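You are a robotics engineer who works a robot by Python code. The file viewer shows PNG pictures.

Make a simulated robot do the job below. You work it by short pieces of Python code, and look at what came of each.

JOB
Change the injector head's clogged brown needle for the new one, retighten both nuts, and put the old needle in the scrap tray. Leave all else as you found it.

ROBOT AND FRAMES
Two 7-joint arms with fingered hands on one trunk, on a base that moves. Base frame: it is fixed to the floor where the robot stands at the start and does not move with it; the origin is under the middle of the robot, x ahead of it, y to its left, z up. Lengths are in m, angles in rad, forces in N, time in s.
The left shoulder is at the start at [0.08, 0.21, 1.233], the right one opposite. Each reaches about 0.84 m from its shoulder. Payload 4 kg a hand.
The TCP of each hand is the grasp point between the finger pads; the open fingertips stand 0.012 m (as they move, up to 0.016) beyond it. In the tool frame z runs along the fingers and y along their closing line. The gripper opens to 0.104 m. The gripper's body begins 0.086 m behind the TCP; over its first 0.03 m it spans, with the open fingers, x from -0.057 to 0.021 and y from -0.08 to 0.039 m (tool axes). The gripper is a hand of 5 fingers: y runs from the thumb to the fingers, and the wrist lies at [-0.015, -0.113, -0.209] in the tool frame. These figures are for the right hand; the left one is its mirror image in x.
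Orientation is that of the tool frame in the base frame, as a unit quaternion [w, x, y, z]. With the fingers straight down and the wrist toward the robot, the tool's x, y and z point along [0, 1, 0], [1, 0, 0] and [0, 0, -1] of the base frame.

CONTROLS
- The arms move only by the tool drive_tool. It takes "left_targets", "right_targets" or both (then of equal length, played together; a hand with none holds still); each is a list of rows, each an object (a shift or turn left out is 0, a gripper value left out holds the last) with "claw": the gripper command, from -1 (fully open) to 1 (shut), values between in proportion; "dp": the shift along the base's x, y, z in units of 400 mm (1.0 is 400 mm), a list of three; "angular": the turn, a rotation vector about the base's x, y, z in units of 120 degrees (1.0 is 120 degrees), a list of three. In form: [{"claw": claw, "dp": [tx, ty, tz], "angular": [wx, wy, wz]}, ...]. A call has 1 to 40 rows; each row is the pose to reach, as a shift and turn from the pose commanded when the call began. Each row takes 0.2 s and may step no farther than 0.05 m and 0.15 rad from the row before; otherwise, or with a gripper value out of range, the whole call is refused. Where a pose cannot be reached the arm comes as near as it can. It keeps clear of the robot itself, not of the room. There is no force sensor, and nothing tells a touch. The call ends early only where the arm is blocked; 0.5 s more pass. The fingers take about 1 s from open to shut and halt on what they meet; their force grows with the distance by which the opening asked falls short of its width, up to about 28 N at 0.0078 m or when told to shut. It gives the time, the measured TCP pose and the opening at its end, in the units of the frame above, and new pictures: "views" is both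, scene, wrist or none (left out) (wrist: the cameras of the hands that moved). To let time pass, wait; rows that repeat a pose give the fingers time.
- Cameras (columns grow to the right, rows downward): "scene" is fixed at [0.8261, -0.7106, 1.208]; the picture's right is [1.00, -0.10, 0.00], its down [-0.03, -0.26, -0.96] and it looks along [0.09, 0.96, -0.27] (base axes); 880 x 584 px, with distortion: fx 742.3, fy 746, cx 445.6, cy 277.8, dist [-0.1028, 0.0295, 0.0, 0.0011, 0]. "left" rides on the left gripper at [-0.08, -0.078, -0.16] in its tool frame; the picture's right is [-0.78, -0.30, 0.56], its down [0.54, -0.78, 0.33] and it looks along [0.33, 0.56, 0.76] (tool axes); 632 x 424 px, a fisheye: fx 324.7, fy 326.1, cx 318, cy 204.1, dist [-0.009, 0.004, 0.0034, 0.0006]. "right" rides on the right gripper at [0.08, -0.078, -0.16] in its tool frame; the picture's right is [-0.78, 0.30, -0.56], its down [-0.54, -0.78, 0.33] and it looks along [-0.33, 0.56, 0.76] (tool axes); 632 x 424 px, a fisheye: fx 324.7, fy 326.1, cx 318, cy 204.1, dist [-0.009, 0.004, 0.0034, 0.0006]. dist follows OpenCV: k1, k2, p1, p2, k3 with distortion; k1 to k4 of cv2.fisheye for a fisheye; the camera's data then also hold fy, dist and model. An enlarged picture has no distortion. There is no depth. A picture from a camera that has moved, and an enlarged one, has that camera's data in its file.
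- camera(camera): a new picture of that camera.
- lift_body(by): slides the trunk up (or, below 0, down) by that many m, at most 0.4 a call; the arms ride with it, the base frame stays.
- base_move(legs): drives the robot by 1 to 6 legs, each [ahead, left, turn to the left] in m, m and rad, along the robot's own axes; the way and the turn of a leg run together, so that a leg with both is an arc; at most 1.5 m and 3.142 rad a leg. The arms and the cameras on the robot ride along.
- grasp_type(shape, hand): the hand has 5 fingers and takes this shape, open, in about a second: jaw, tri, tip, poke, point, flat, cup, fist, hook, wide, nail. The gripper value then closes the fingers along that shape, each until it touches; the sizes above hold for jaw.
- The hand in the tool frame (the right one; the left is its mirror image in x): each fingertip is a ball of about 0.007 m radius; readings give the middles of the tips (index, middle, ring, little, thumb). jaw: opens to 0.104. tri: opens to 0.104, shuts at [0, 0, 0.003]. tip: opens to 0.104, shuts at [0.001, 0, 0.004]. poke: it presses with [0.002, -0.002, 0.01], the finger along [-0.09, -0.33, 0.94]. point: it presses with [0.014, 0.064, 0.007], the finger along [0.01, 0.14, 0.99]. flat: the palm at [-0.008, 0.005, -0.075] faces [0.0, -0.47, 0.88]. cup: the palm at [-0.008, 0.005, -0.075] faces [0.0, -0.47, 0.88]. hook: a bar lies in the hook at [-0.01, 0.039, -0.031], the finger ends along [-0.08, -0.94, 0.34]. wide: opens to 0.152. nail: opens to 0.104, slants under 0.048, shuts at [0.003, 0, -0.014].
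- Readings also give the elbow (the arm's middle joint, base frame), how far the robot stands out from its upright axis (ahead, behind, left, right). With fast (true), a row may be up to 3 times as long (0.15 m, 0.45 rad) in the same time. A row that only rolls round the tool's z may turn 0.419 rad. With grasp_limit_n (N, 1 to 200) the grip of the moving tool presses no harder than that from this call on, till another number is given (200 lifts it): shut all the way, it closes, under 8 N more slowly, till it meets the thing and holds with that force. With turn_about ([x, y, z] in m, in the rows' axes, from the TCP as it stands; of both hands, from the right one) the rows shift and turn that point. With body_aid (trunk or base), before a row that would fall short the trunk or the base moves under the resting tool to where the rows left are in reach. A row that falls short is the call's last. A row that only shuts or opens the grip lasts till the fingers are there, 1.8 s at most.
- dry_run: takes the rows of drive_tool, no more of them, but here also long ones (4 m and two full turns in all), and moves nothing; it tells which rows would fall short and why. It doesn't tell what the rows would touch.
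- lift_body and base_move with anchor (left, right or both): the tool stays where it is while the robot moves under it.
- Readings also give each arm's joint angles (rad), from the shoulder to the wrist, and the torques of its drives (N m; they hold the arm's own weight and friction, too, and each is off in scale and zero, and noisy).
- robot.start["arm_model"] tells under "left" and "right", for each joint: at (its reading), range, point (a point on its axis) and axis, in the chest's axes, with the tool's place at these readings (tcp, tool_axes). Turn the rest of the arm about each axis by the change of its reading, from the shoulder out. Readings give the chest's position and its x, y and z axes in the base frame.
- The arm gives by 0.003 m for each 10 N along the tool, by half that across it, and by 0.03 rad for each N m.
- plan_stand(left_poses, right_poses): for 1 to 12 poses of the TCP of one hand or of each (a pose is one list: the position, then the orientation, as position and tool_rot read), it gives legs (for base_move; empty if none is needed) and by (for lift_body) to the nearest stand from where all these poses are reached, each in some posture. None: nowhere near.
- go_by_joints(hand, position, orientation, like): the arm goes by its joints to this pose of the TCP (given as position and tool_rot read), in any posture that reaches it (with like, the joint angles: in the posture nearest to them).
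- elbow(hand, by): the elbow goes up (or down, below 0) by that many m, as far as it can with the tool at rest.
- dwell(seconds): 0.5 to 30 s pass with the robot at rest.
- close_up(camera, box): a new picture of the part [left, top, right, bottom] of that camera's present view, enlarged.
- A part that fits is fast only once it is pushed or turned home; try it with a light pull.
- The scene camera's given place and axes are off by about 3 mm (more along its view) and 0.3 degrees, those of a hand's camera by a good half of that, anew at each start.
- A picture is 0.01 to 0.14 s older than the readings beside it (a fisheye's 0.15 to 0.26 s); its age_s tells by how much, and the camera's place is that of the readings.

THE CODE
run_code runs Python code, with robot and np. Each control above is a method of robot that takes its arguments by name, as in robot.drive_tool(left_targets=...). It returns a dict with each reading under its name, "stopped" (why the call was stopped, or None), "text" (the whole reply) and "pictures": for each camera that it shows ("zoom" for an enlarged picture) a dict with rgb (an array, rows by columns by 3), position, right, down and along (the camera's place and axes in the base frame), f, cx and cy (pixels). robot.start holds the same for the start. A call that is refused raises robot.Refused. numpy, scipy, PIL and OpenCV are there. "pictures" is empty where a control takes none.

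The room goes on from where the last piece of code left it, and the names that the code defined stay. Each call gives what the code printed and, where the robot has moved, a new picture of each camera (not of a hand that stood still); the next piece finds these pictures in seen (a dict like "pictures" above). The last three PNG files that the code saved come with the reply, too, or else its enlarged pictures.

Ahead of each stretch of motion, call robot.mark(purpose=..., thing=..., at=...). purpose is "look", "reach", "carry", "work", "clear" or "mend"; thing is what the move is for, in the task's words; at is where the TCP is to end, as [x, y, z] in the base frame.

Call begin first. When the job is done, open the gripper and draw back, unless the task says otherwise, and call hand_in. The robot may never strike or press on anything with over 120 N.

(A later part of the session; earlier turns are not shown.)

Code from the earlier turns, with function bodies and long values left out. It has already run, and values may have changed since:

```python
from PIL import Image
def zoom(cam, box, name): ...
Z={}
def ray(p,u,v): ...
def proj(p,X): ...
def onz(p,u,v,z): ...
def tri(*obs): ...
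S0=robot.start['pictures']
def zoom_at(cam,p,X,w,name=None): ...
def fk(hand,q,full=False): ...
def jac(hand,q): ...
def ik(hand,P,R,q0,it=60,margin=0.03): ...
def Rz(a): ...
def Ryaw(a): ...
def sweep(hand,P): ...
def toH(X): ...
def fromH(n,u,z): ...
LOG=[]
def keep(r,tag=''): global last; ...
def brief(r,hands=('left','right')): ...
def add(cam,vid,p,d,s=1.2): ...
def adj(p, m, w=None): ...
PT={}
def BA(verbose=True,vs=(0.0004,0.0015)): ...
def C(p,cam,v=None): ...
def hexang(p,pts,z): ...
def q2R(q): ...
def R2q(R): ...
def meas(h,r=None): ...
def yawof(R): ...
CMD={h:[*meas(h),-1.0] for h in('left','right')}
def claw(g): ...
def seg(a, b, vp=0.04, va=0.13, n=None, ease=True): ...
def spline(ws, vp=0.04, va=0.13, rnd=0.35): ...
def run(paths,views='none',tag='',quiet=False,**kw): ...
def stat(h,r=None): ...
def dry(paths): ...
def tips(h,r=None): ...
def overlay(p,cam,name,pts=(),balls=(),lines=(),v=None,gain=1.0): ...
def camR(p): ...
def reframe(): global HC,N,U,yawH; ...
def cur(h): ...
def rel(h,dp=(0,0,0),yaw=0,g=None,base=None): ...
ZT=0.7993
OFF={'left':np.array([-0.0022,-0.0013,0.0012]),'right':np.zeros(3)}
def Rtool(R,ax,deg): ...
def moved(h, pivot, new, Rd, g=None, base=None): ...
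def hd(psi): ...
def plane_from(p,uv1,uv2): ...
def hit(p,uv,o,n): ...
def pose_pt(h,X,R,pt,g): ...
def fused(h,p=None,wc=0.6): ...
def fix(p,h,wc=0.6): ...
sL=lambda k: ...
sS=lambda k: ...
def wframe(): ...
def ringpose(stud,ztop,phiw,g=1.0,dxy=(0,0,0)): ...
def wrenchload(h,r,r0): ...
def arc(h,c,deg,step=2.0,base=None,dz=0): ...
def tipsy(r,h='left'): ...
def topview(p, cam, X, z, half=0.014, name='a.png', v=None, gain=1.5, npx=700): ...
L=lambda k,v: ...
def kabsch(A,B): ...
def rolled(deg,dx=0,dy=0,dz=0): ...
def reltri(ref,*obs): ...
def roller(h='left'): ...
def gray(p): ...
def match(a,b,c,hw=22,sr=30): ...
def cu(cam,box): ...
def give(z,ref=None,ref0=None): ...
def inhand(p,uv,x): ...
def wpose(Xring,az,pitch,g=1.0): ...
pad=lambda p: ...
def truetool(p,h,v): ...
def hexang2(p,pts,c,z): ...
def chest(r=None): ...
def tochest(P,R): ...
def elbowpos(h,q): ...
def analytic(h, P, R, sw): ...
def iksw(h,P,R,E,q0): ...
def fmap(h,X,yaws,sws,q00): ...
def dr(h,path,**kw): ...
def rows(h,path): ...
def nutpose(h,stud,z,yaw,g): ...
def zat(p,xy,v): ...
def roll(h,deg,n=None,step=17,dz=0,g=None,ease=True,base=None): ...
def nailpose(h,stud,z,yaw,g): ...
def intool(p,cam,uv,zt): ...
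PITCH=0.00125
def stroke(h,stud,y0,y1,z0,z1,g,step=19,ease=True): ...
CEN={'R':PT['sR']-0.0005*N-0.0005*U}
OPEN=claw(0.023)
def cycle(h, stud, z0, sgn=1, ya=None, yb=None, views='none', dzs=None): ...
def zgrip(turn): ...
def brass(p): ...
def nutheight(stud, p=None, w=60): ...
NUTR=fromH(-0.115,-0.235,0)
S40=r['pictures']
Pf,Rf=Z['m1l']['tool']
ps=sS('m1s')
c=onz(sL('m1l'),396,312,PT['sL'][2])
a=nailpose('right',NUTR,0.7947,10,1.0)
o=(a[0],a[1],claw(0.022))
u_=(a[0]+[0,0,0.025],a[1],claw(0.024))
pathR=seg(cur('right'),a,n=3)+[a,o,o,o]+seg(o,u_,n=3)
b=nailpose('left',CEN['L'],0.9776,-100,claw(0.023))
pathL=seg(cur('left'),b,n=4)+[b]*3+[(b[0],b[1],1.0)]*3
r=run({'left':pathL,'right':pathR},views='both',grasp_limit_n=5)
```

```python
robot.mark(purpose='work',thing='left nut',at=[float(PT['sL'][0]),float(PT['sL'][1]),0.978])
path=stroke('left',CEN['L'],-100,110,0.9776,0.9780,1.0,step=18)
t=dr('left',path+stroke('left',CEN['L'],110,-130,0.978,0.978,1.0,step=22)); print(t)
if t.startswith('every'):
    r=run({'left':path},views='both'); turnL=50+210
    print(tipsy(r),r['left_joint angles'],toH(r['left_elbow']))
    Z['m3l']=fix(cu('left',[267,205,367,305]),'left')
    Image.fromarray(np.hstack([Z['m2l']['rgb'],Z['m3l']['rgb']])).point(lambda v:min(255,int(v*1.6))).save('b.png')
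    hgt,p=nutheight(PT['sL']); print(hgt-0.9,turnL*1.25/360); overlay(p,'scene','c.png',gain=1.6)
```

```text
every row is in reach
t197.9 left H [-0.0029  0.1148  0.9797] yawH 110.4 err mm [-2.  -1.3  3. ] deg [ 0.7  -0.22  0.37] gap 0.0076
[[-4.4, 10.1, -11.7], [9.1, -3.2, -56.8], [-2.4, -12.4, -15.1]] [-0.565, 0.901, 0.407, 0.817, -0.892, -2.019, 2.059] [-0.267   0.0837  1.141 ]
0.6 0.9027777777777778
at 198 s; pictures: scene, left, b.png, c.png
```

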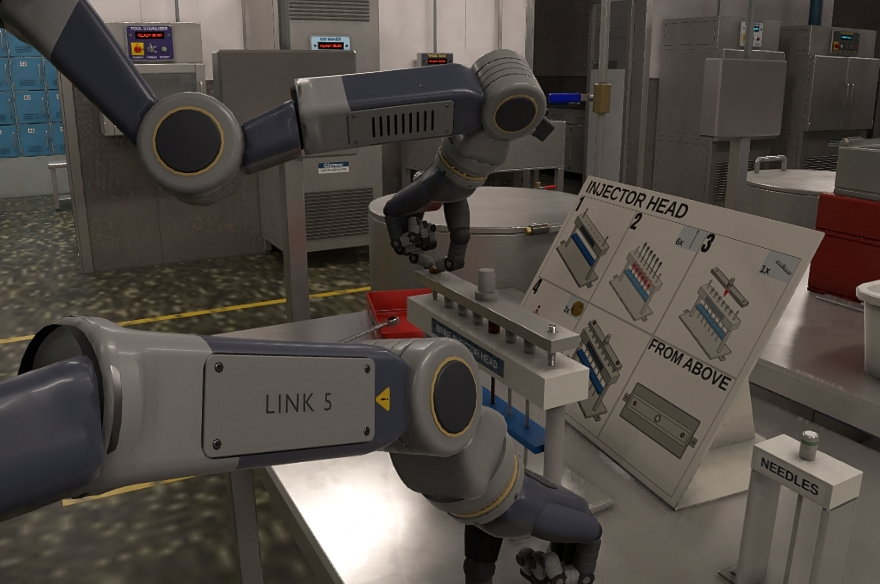

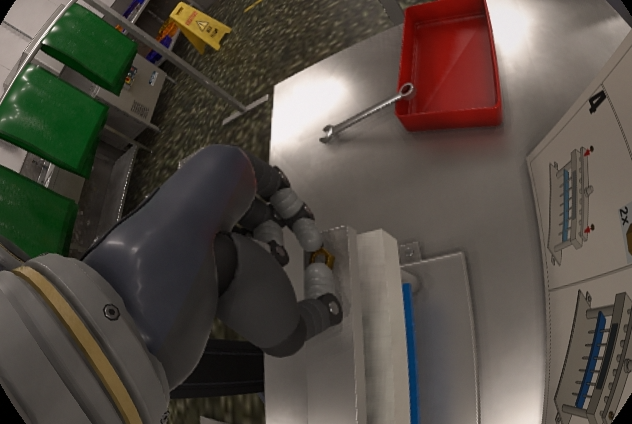

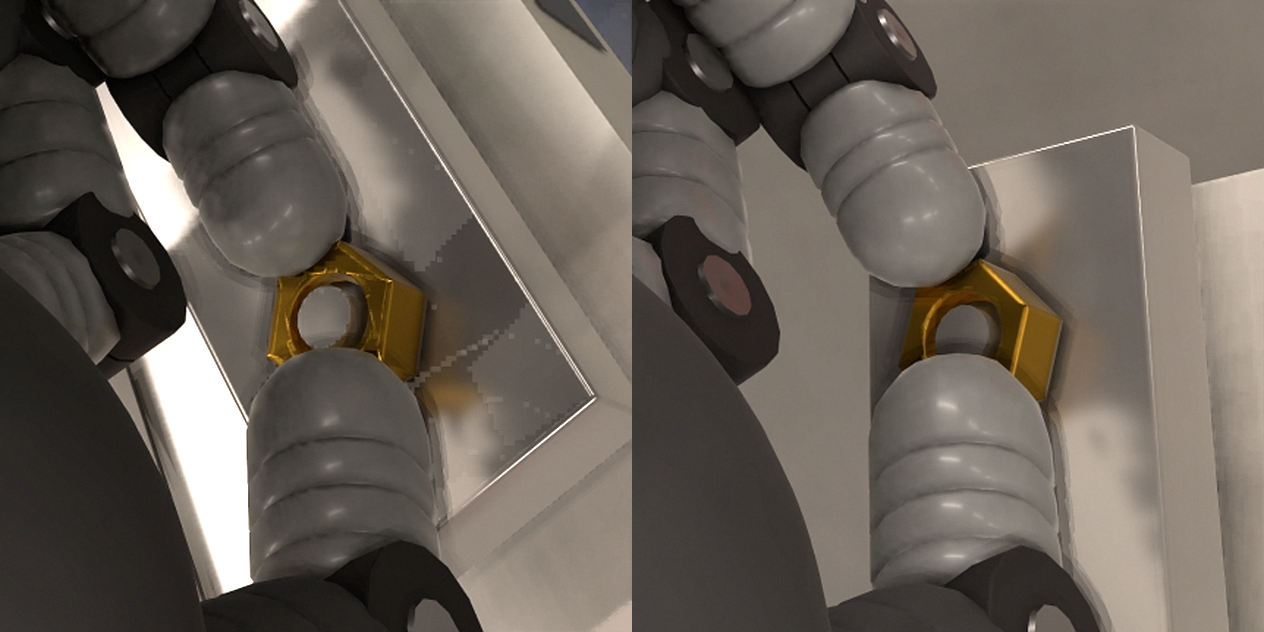

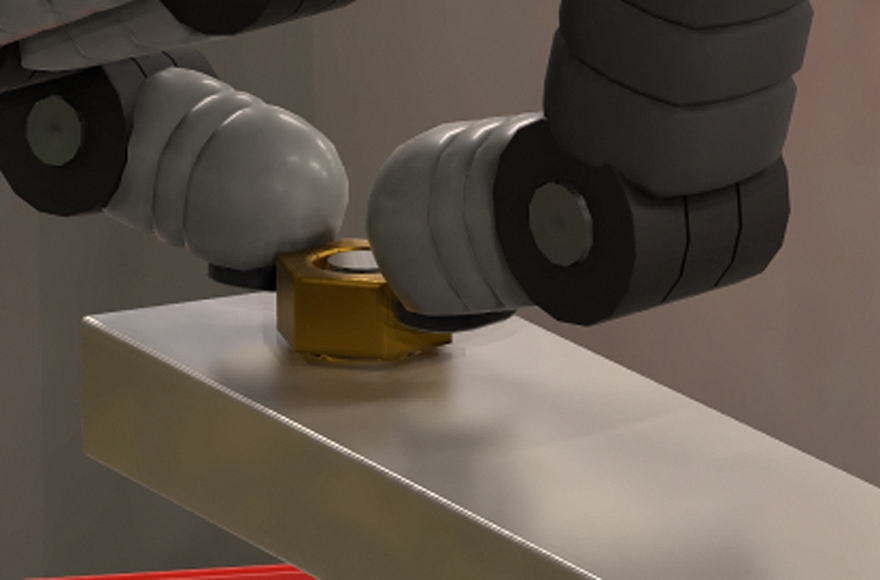

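```python
def zgripL(turn): return 0.9758+PITCH*turn/360
turnL-=8
P,R,_=CMD['left']; z0=max(zgripL(turnL),0.9772)
path=[(P,R,OPEN)]+stroke('left',CEN['L'],110,-138,0.978,z0,OPEN,step=22)
print(dr('left',path))
r=run({'left':path}); print(r['left_joint angles'],toH(r['left_elbow']))
```

```text
every row is in reach
t202.0 left H [0.0014 0.1121 0.976 ] yawH -138.1 err mm [-2.2 -0.9  0.1] deg [-0.15  0.39 -0.1 ] gap 0.0224
[-0.014, 1.019, -0.11, 0.555, 0.6, -1.998, -2.206] [-0.2026  0.2055  1.165 ]
at 202 s; pictures: scene, left
```

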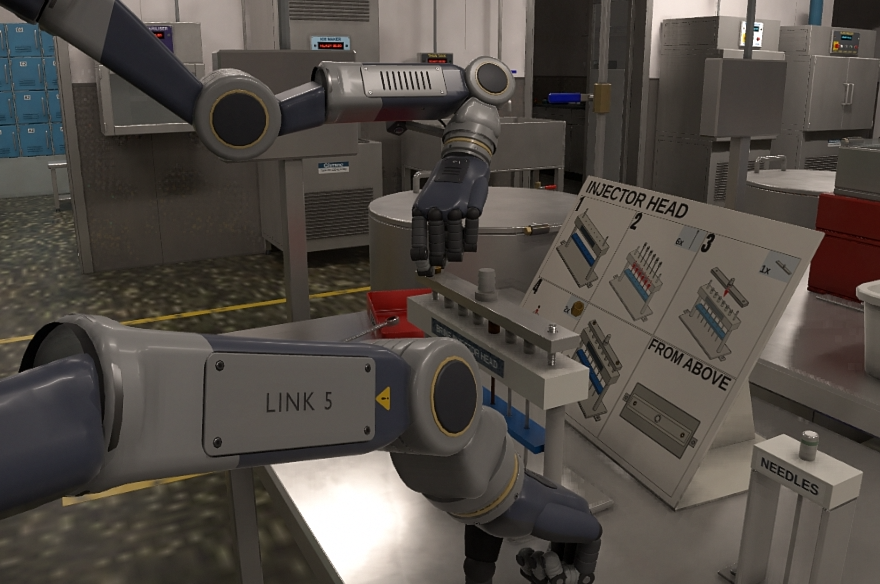

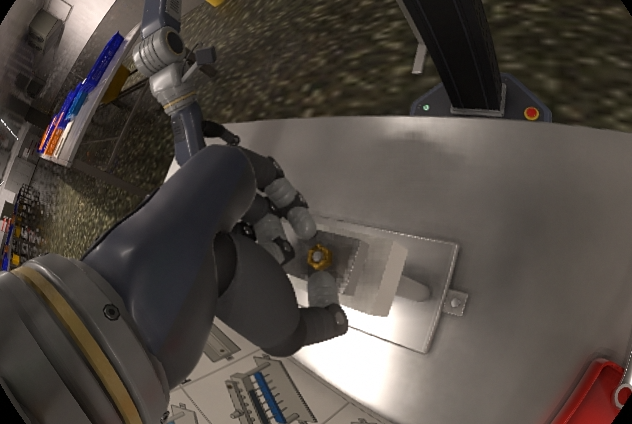

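```python
r=keep(robot.elbow(hand='left',by=0.10)); stat('left'); print(r['left_joint angles'],toH(r['left_elbow']),r['stopped'])
Z['m4l']=fix(cu('left',[267,205,367,305]),'left'); overlay(Z['m4l'],'left','b.png',gain=1.6)
print(dr('left',stroke('left',CEN['L'],-138,102,z0,z0+0.0008,1.0,step=20)))
```

```text
t204.6 left H [0.0003 0.1121 0.9776] yawH -138.0 err mm [-3.2 -1.4  1.7] deg [-0.11  0.03  0.04] gap 0.0224
[0.246, 1.3, -1.63, 0.564, 2.039, -1.635, -2.11] [-0.1716  0.298   1.2639] None
every row is in reach
at 205 s; pictures: scene, b.png
```

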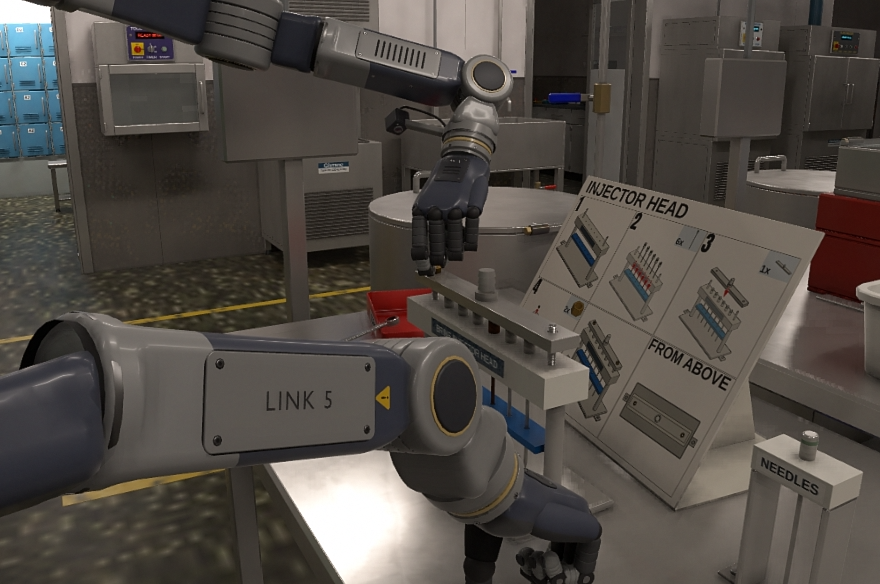

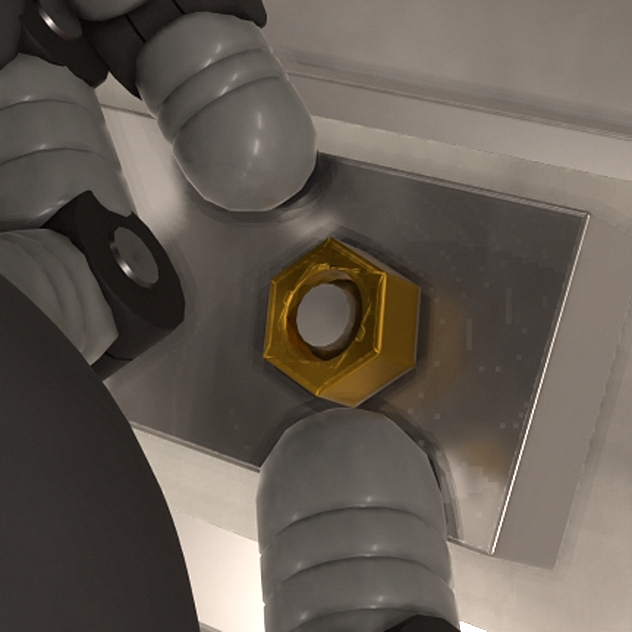

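```python
robot.mark(purpose='work',thing='left clamp nut (unscrew)',at=[float(x) for x in CMD['left'][0]+OFF['left']])
z0=0.9772
P,R,_=CMD['left']
r=run({'left':[(P,R,1.0)]},grasp_limit_n=5)
r=run({'left':stroke('left',CEN['L'],-138,102,z0,z0+.0008,1.0,step=20)})
turnL+=240
print(tipsy(r,'left'), turnL, nutheight(PT['sL'])[0], turnL*1.25/360+0.9)
r=cycle('left',CEN['L'],zgripL(turnL),ya=-138,yb=102)
turnL+=240
print(turnL, nutheight(PT['sL'])[0], turnL*1.25/360+0.9)
p=zoom('left',[267,205,367,305],'a.png')
p=zoom_at('scene',S0['scene'],PT['sL'],70,'b.png')
```

```text
t205.7 left H [-0.0002  0.1119  0.9773] yawH -138.0 err mm [-3.6 -1.7  1.4] deg [-0.11  0.03  0.04] gap 0.0097
t209.3 left H [-0.0018  0.1146  0.9784] yawH 101.6 err mm [-0.8 -1.5  1.7] deg [ 0.53 -0.55 -0.37] gap 0.0091
[[-3.0, 11.3, -14.6], [7.6, -3.1, -56.8], [-1.9, -13.0, -15.2]] 492 1.6 2.6083333333333334
t 218.7 gap 0.0089 0.0086 tips [-2.7, 10.1, -14.6] [-1.4, -13.6, -15.1] elbow [-0.1783  0.2383  1.2175]
732 1.7 3.4416666666666664
at 219 s; pictures: scene, left, a.png, b.png
```

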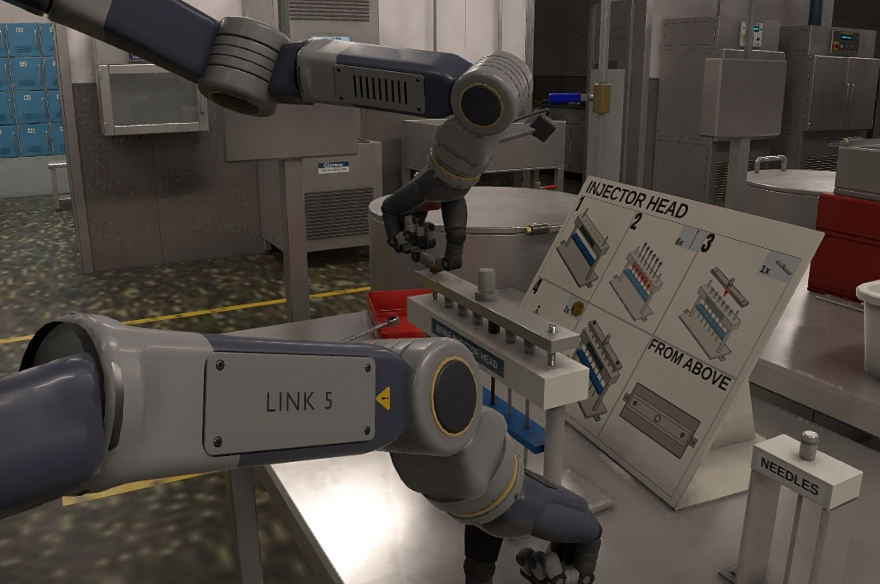

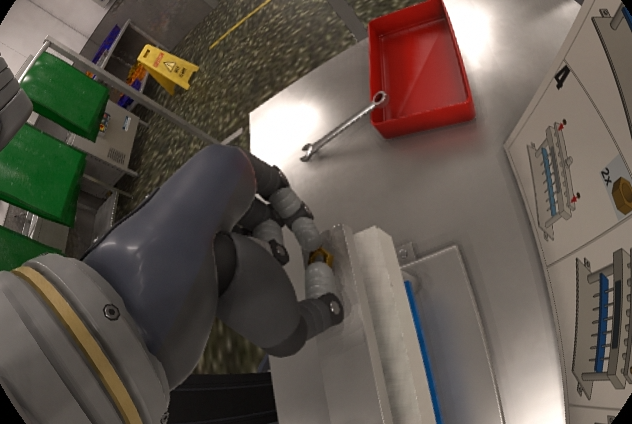

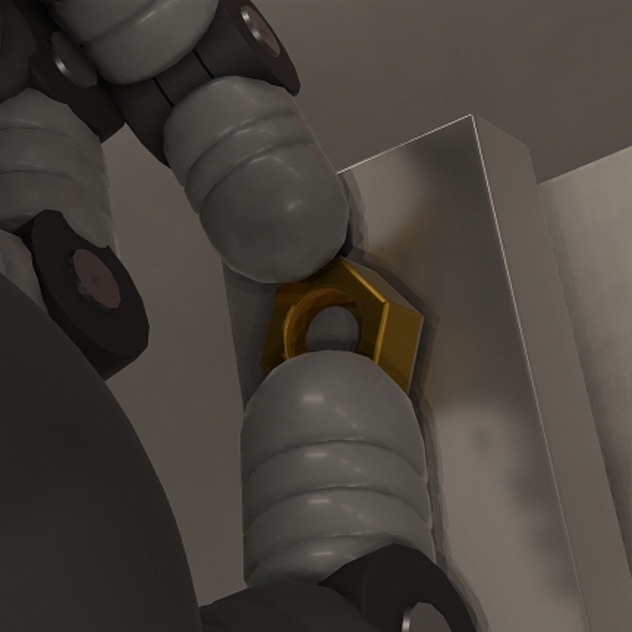

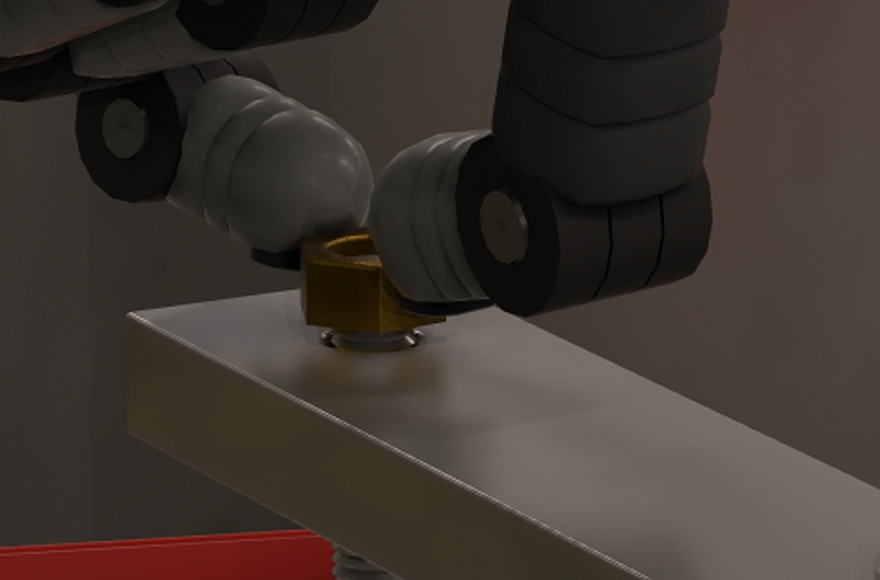

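```python
for k in range(2):
    r=cycle('left',CEN['L'],zgripL(turnL),ya=-138,yb=102)
    turnL+=240
    print(turnL, nutheight(PT['sL'])[0], turnL*1.25/360+0.9)
p=zoom('left',[267,205,367,305],'a.png')
p=zoom_at('scene',S0['scene'],PT['sL'],70,'b.png')
```

```text
t 227.7 gap 0.0087 0.0086 tips [-3.6, 10.7, -13.4] [-1.5, -13.2, -16.8] elbow [-0.1767  0.2426  1.2179]
972 1.7 4.275
t 237.0 gap 0.0088 0.0081 tips [-3.9, 10.8, -12.7] [-2.8, -12.8, -16.2] elbow [-0.1783  0.2397  1.215 ]
1212 1.7 5.108333333333333
at 237 s; pictures: scene, a.png, b.png
```

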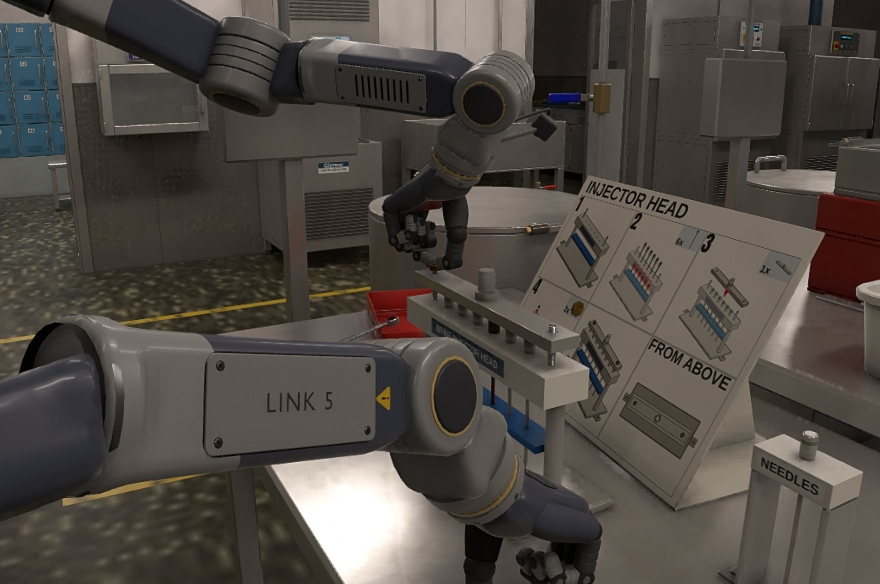

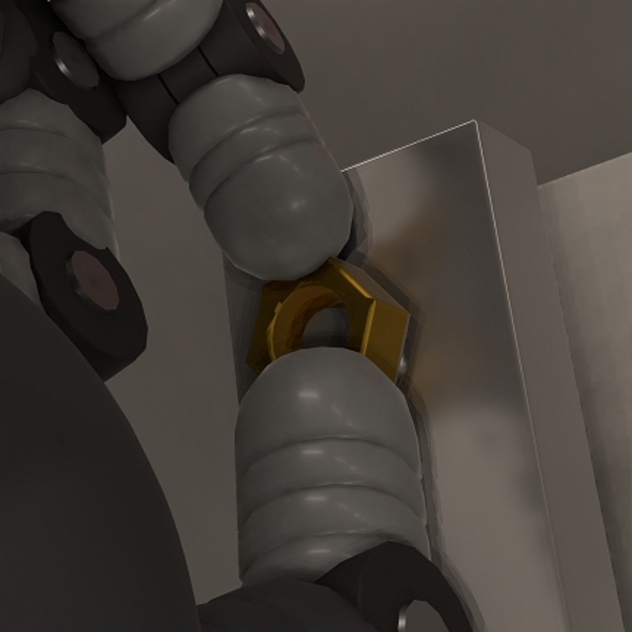

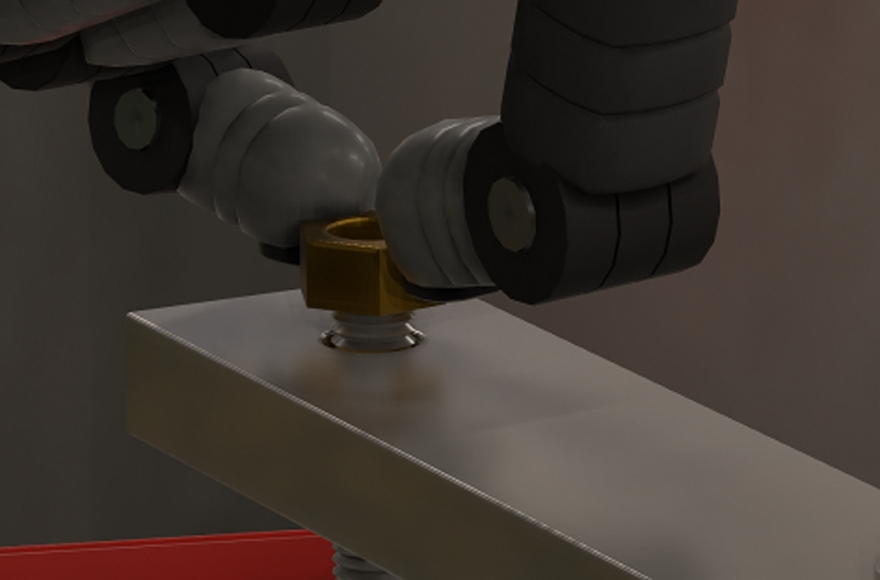

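```python
P,R,_=CMD['left']
pth=stroke('left',CEN['L'],102,122,0.9808,0.9808,1.0,step=20)
dr('left',pth)
r=cycle('left',CEN['L'],0.9779,ya=-138,yb=122,dzs=0.0009)
turnL+=260
print(turnL)
p=zoom('left',[267,205,367,305],'a.png')
p=zoom_at('scene',S0['scene'],PT['sL'],70,'b.png')
```

```text
t 245.9 gap 0.0104 0.0089 tips [-3.8, 9.8, -14.2] [-3.2, -13.4, -15.2] elbow [-0.1703  0.2189  1.233 ]
1472
at 246 s; pictures: scene, left, a.png, b.png
```

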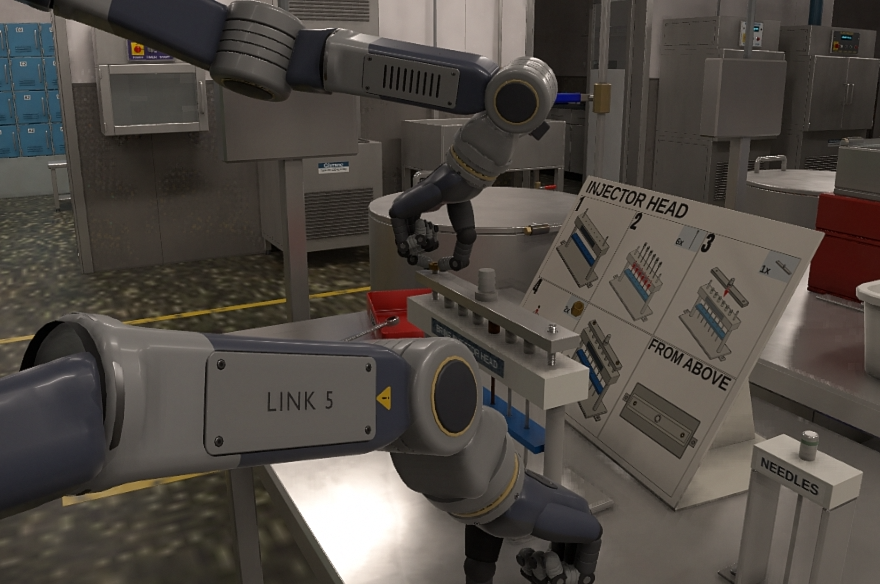

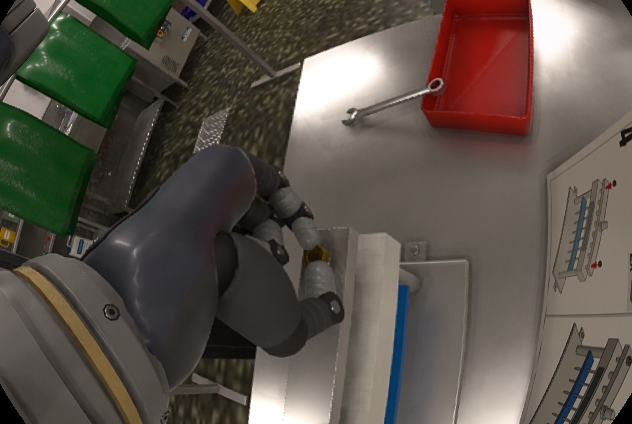

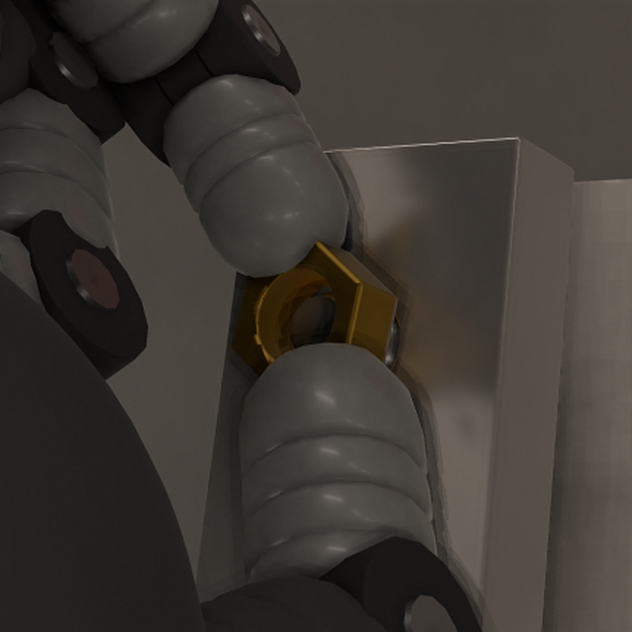

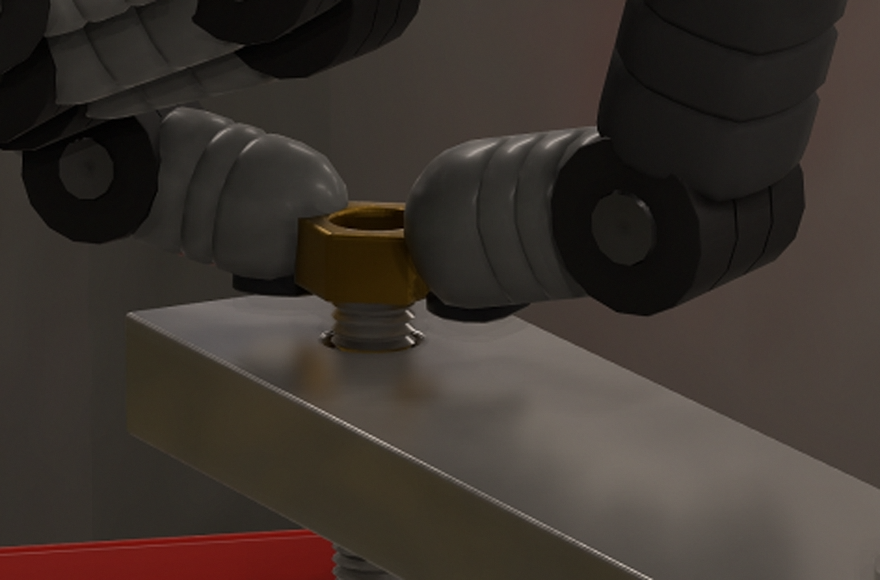

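```python
a=cur('left')
robot.mark(purpose='carry',thing='left clamp nut',at=[float(x) for x in fromH(-0.12,0.22,0.795)])
r=run({'left':[rel('left',(0,0,0.002)),rel('left',(0,0,0.0045)),rel('left',(0,0,0.007))]})
print(tipsy(r,'left'))
p=zoom('left',[267,205,367,305],'a.png')
p=zoom_at('scene',S0['scene'],PT['sL'],70,'b.png')
```

```text
t246.9 left H [-0.0028  0.1155  0.9854] yawH 121.7 err mm [-2.5  0.   0.9] deg [ 0.36  0.06 -0.3 ] gap 0.0088
[[-3.8, 9.8, -14.2], [7.9, -2.1, -57.0], [-3.2, -13.4, -15.2]]
at 247 s; pictures: scene, left, a.png, b.png
```

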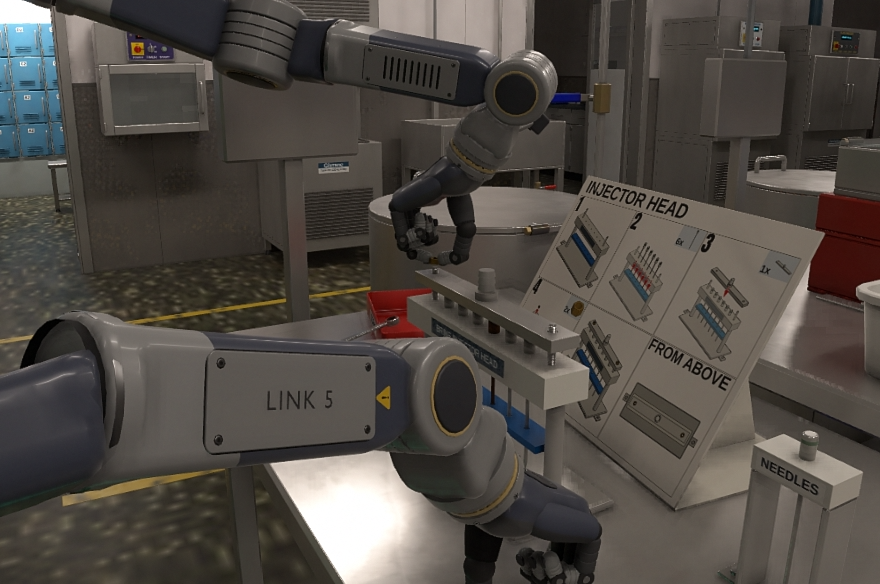

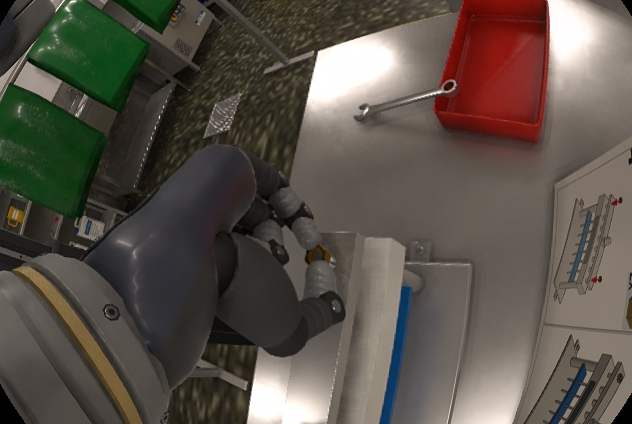

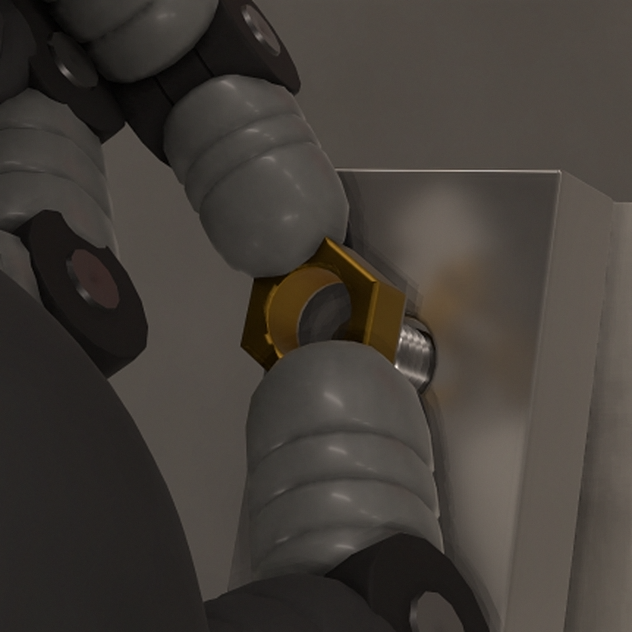

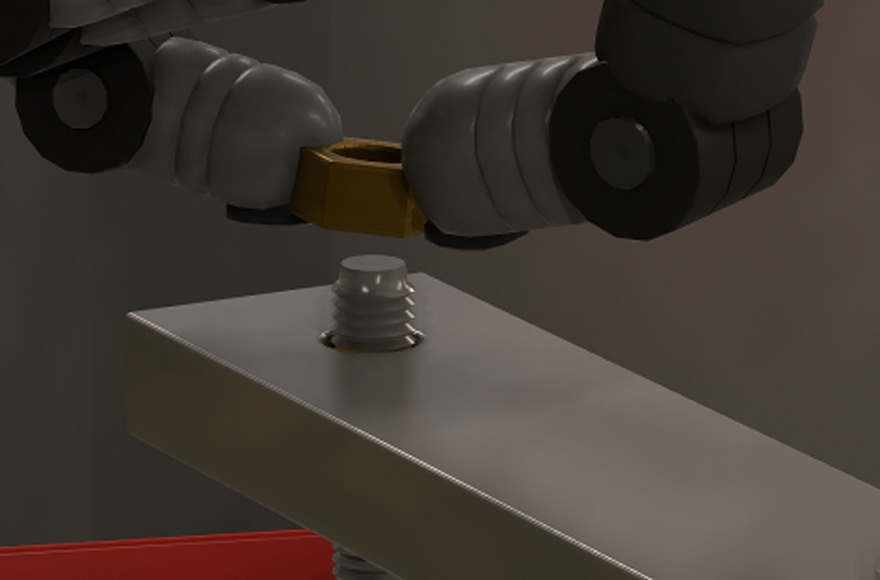

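```python
NUTL=fromH(-0.12,0.22,ZT)
h='left'
w1=nailpose(h,fromH(-0.03,0.15,1),1.0,85,1.0)
w2=nailpose(h,fromH(-0.11,0.215,1),0.96,20,1.0)
w3=nailpose(h,NUTL,0.84,-10,1.0)
w4=nailpose(h,NUTL,0.803,-10,1.0)
w5=nailpose(h,NUTL,0.7947,-10,1.0)
pth=spline([cur(h),w1,w2,w3,w4],vp=0.035,va=0.13)+seg(w4,w5,n=3)
print(len(pth),dr(h,pth))
print(np.round([toH(p[0]) for p in pth],3))
```

```text
24 every row is in reach
[[-0.002  0.117  0.985]
 [-0.008  0.123  0.988]
 [-0.013  0.13   0.991]
 [-0.019  0.138  0.993]
 [-0.025  0.145  0.996]
 [-0.032  0.152  0.997]
 [-0.039  0.159  0.994]
 [-0.048  0.167  0.99 ]
 [-0.057  0.174  0.985]
 [-0.065  0.182  0.981]
 [-0.074  0.189  0.976]
 [-0.082  0.197  0.972]
 [-0.091  0.204  0.967]
 [-0.099  0.211  0.963]
 [-0.106  0.217  0.953]
 [-0.109  0.219  0.928]
 [-0.111  0.22   0.899]
 [-0.113  0.222  0.87 ]
 [-0.115  0.223  0.841]
 [-0.116  0.223  0.812]
 [-0.116  0.223  0.802]
 [-0.116  0.223  0.799]
 [-0.116  0.223  0.796]
 [-0.116  0.223  0.793]]
at 247 s; pictures: scene
```

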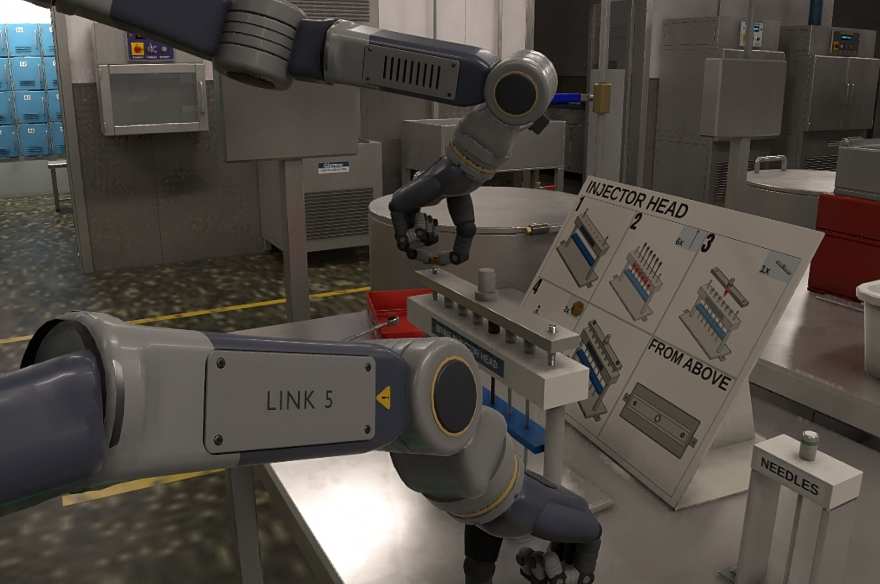

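```python
r=run({'left':pth},views='wrist')
print(tipsy(r,'left'))
p=zoom('left',[267,205,367,305],'a.png')
```

```text
t252.2 left H [-0.1182  0.2237  0.7958] yawH -9.7 err mm [-2.7 -0.1  2.4] deg [-0.16 -0.02  0.27] gap 0.0061
[[-2.3, 9.9, -13.2], [7.9, -2.1, -57.0], [-1.8, -12.9, -15.9]]
at 252 s; pictures: scene, left, a.png
```

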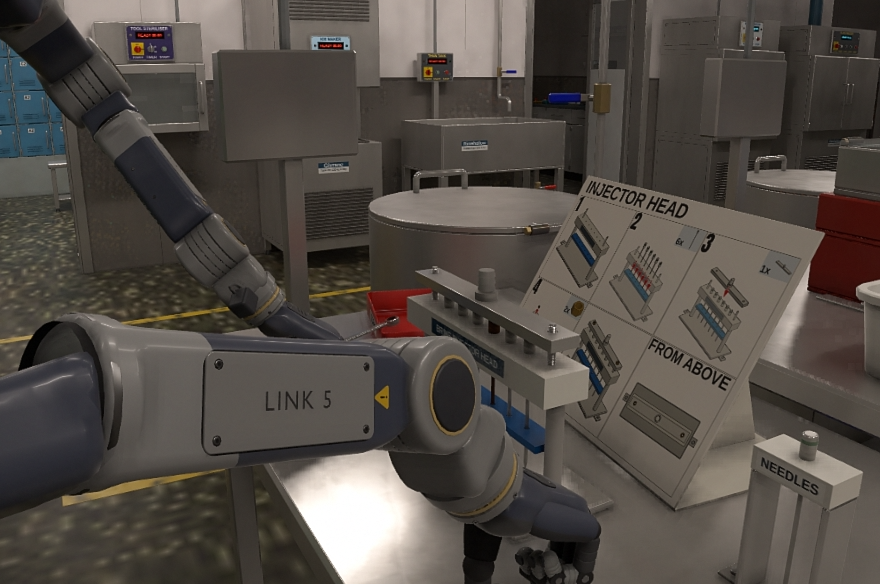

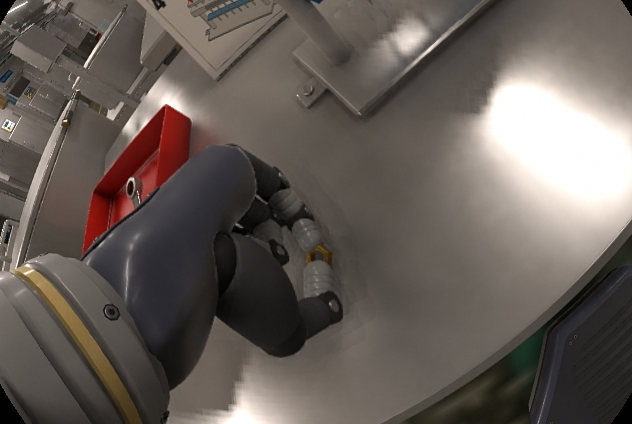

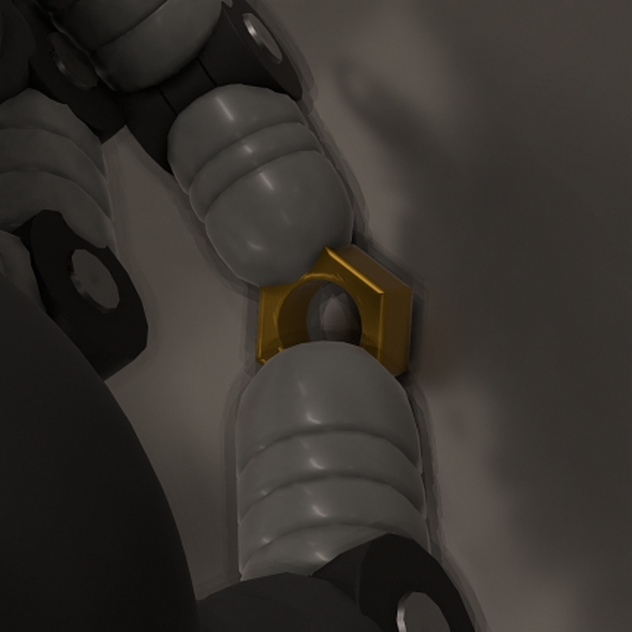

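```python
robot.mark(purpose='clear',thing='left clamp nut',at=[float(x) for x in fromH(-0.12,0.22,0.82)])
g=claw(0.024)
P,R,_=CMD['left']
r=run({'left':[(P,R,g),rel('left',(0,0,0.004),g=g),rel('left',(0,0,0.014),g=g),rel('left',(0,0,0.025),g=g)]},views='wrist')
Z['m2l']=fix(zoom('left',[267,205,367,305],'a.png'),'left')
seenG=set()
for tag,rr in LOG:
    for h in('left','right'):
        try:
            t=np.array(tips(rr,h)) if False else None
        except: pass
print([k for k in last.keys()])
```

```text
t254.7 left H [-0.1194  0.2239  0.8193] yawH -10.3 err mm [-3.9 -0.4  0.9] deg [-0.16 -0.02 -0.3 ] gap 0.024
['stopped', 'text', 'time', 'left_position', 'left_tool_rot', 'left_finger_gap', 'left_shape', 'left_fingertips', 'left_joint angles', 'left_joint torques', 'left_elbow', 'right_position', 'right_tool_rot', 'right_finger_gap', 'right_shape', 'right_fingertips', 'right_joint angles', 'right_joint torques', 'right_elbow', "left joints allow a turn about the tool's z of", 'trunk travel left (down, up)', 'robot x, y, heading', 'stands out', 'chest position', 'chest axes', 'pictures']
at 255 s; pictures: scene, left, a.png
```

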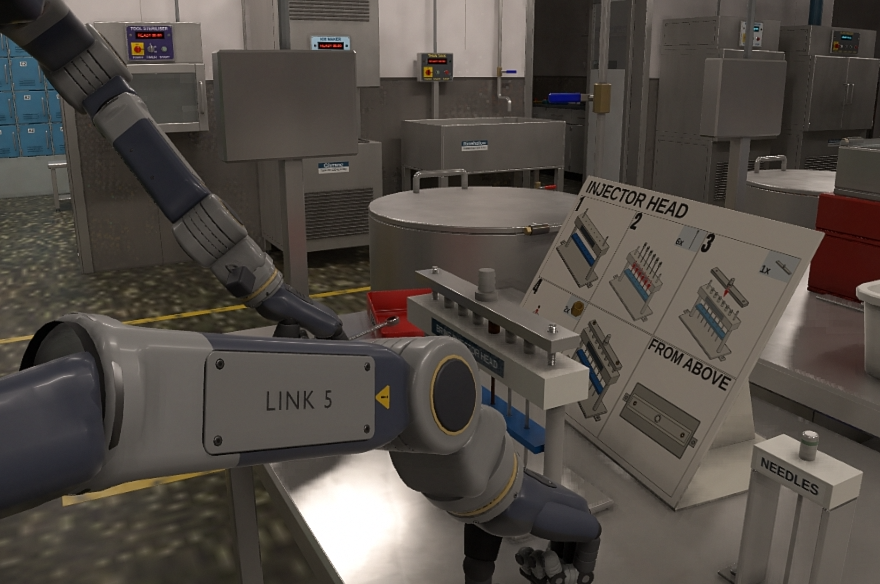

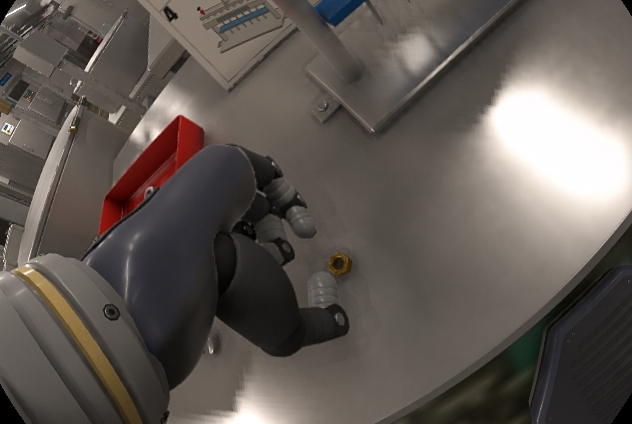

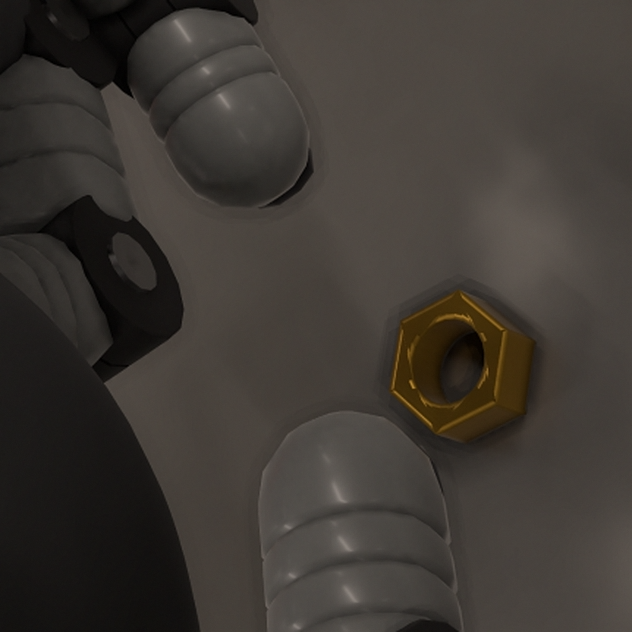

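```python
seenG=set()
for tag,rr in LOG:
    for h in('left','right'):
        sh=rr.get(h+'_shape'); gp=rr.get(h+'_finger_gap')
        if sh in('tri','jaw','tip') and (h,sh,round(gp,3)) not in seenG:
            seenG.add((h,sh,round(gp,3))); print(h,sh,gp,np.round(np.array(rr[h+'_fingertips'])*1000,1).tolist())
print(last['text'])
p=zoom_at('scene',S0['scene'],fromH(0,0,0.97),200,'b.png')
```

```text
left jaw 0.1038 [[-5.9, 57.4, 3.0], [10.8, 58.7, 4.2], [27.7, 59.8, -0.3], [43.0, 57.7, -18.9], [0.5, -59.1, 1.5]]
right jaw 0.1035 [[6.2, 57.9, 2.6], [-10.6, 58.2, 4.5], [-28.1, 59.3, 0.9], [-42.6, 57.0, -18.8], [0.1, -59.1, 2.1]]
left tri 0.0936 [[-8.6, 55.8, 3.8], [9.3, 51.4, 4.1], [25.1, -6.7, -55.9], [36.8, -7.7, -62.3], [0.3, -56.9, 2.6]]
left tri 0.0277 [[-7.8, 20.5, 3.8], [8.5, 20.3, 4.7], [25.1, -6.7, -55.9], [36.8, -7.7, -62.3], [0.2, -22.8, 3.5]]
left tri 0.0065 [[-9.2, 9.4, 4.4], [9.2, 11.5, 3.3], [25.8, -6.8, -54.8], [36.5, -8.0, -61.9], [0.1, -15.6, 3.7]]
left tri 0.0 [[-9.2, 4.3, 3.8], [8.7, 5.4, 4.5], [25.8, -6.8, -54.8], [36.5, -8.0, -61.8], [0.2, -6.2, 5.0]]
left tri 0.0931 [[-7.6, 56.0, 3.3], [8.6, 54.1, 3.6], [24.8, -7.0, -54.9], [35.6, -7.5, -62.0], [-1.6, -58.5, 2.6]]
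left tri 0.0336 [[-8.9, 23.1, 4.3], [8.8, 23.1, 4.1], [24.8, -7.0, -54.9], [35.6, -7.5, -62.0], [-0.6, -24.8, 2.8]]
left tri 0.0085 [[-7.7, 10.2, 3.5], [13.9, 10.1, 3.1], [24.3, -7.0, -60.8], [35.8, -7.7, -66.4], [0.0, -12.9, 2.8]]
left tri 0.0011 [[-1.3, 8.4, 4.0], [10.4, -2.7, -1.3], [24.9, -7.4, -60.0], [36.1, -8.1, -66.1], [-1.3, 1.5, -1.0]]
left tri 0.0961 [[-8.2, 58.2, 3.4], [9.8, 56.3, 4.1], [24.7, -6.8, -56.0], [35.8, -8.1, -63.7], [-0.2, -58.4, 1.5]]
left tri 0.0318 [[-9.1, 23.9, 4.4], [8.4, 22.0, 3.9], [24.7, -6.8, -56.0], [36.1, -8.0, -62.2], [0.1, -25.7, 2.6]]
left tri 0.0107 [[-9.2, 11.8, 4.5], [7.4, 12.7, 2.7], [25.1, -7.7, -60.4], [36.1, -6.9, -66.7], [0.1, -12.2, 2.5]]
left tri 0.0096 [[-9.2, 11.8, 4.5], [9.1, 12.4, 4.1], [24.9, -3.6, -65.8], [36.8, -5.7, -70.5], [-0.6, -12.4, 2.9]]
left tri 0.0051 [[-8.4, 9.0, 2.7], [9.2, 7.0, 2.7], [25.7, -6.8, -60.0], [34.9, -7.7, -65.5], [0.2, -4.7, 1.5]]
left tri 0.0209 [[-8.0, 17.4, 4.0], [8.9, 18.5, 3.8], [25.0, -6.8, -55.1], [35.7, -8.9, -61.9], [-0.3, -18.9, 2.3]]
left tri 0.0084 [[-9.1, 11.9, 3.5], [9.0, 12.2, 3.4], [24.5, -6.4, -58.7], [36.5, -8.1, -65.1], [0.5, -11.7, 2.7]]
right tip 0.0975 [[0.0, 58.8, 1.9], [-8.5, -4.1, -43.1], [-24.8, -6.7, -52.0], [-36.2, -9.3, -54.5], [0.1, -59.1, 2.1]]
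right tip 0.0219 [[0.7, 18.2, 4.7], [-9.1, -4.1, -47.6], [-24.4, -7.1, -55.1], [-36.4, -7.9, -62.9], [0.5, -20.4, 2.9]]
left tri 0.0266 [[-8.1, 20.0, 3.4], [9.1, 19.8, 4.0], [24.6, -5.5, -56.0], [35.7, -8.2, -63.7], [0.0, -20.7, 2.7]]
right tip 0.0214 [[0.7, 18.2, 4.7], [-9.1, -4.1, -47.6], [-24.4, -7.1, -55.1], [-36.4, -7.9, -62.9], [0.1, -18.9, 1.9]]
right tip 0.0126 [[1.7, 12.5, 3.3], [-8.6, -3.9, -53.5], [-24.8, -7.1, -60.8], [-36.6, -7.2, -67.4], [0.0, -10.8, 1.6]]
right tip 0.0121 [[2.4, 8.2, 2.2], [-9.5, -3.3, -58.5], [-25.1, -4.5, -63.9], [-37.5, -5.9, -69.5], [0.6, -5.8, 1.5]]
right tip 0.0309 [[-0.3, 21.3, 4.2], [-7.4, -4.5, -49.1], [-24.7, -6.7, -55.2], [-35.7, -7.7, -62.3], [0.8, -22.8, 3.5]]
time: 254.7
left_position: [0.7484, 0.1764, 0.8193]
left_tool_rot: [0.001, 0.628, 0.779, -0.001]
left_finger_gap: 0.024
left_shape: nail
left_fingertips: [[-0.0022, 0.0199, -0.0136], [0.0085, -0.0045, -0.0482], [0.0244, -0.0074, -0.0544], [0.037, -0.0086, -0.0626], [-0.0025, -0.0202, -0.0144]]
left_joint angles: [1.127, 1.107, -2.454, 1.623, -0.077, -0.586, 1.578]
left_joint torques: [-0.64, 7.88, 2.58, 2.77, -0.6, 0.01, -0.05]
left_elbow: [0.4542, 0.3141, 1.2213]
right_position: [0.9321, -0.2467, 0.8201]
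right_tool_rot: [0.001, 0.482, 0.876, -0.003]
right_finger_gap: 0.0234
right_shape: nail
right_fingertips: [[0.0018, 0.019, -0.0128], [-0.0086, -0.0036, -0.0476], [-0.0248, -0.0066, -0.0555], [-0.0358, -0.0083, -0.0631], [0.0032, -0.0197, -0.0144]]
right_joint angles: [1.602, 0.651, -2.124, 1.578, 0.33, -0.639, 0.389]
right_joint torques: [1.31, 7.28, 4.18, 3.75, 0.05, 0.63, -0.16]
right_elbow: [0.6543, -0.5383, 1.1058]
left joints allow a turn about the tool's z of: [5.585, -2.967]
trunk travel left (down, up): [-0.716, 0.124]
robot x, y, heading: [0.4526, -0.1841, 0.373]
stands out: [0.486, 0.27, 0.531, 0.475]
chest position: [0.4522, -0.185, 1.3394]
chest axes: [[0.9303, 0.3667, -0.0018], [-0.3667, 0.9303, -0.0001], [0.0016, 0.0008, 1.0]]
at 255 s; pictures: b.png
```

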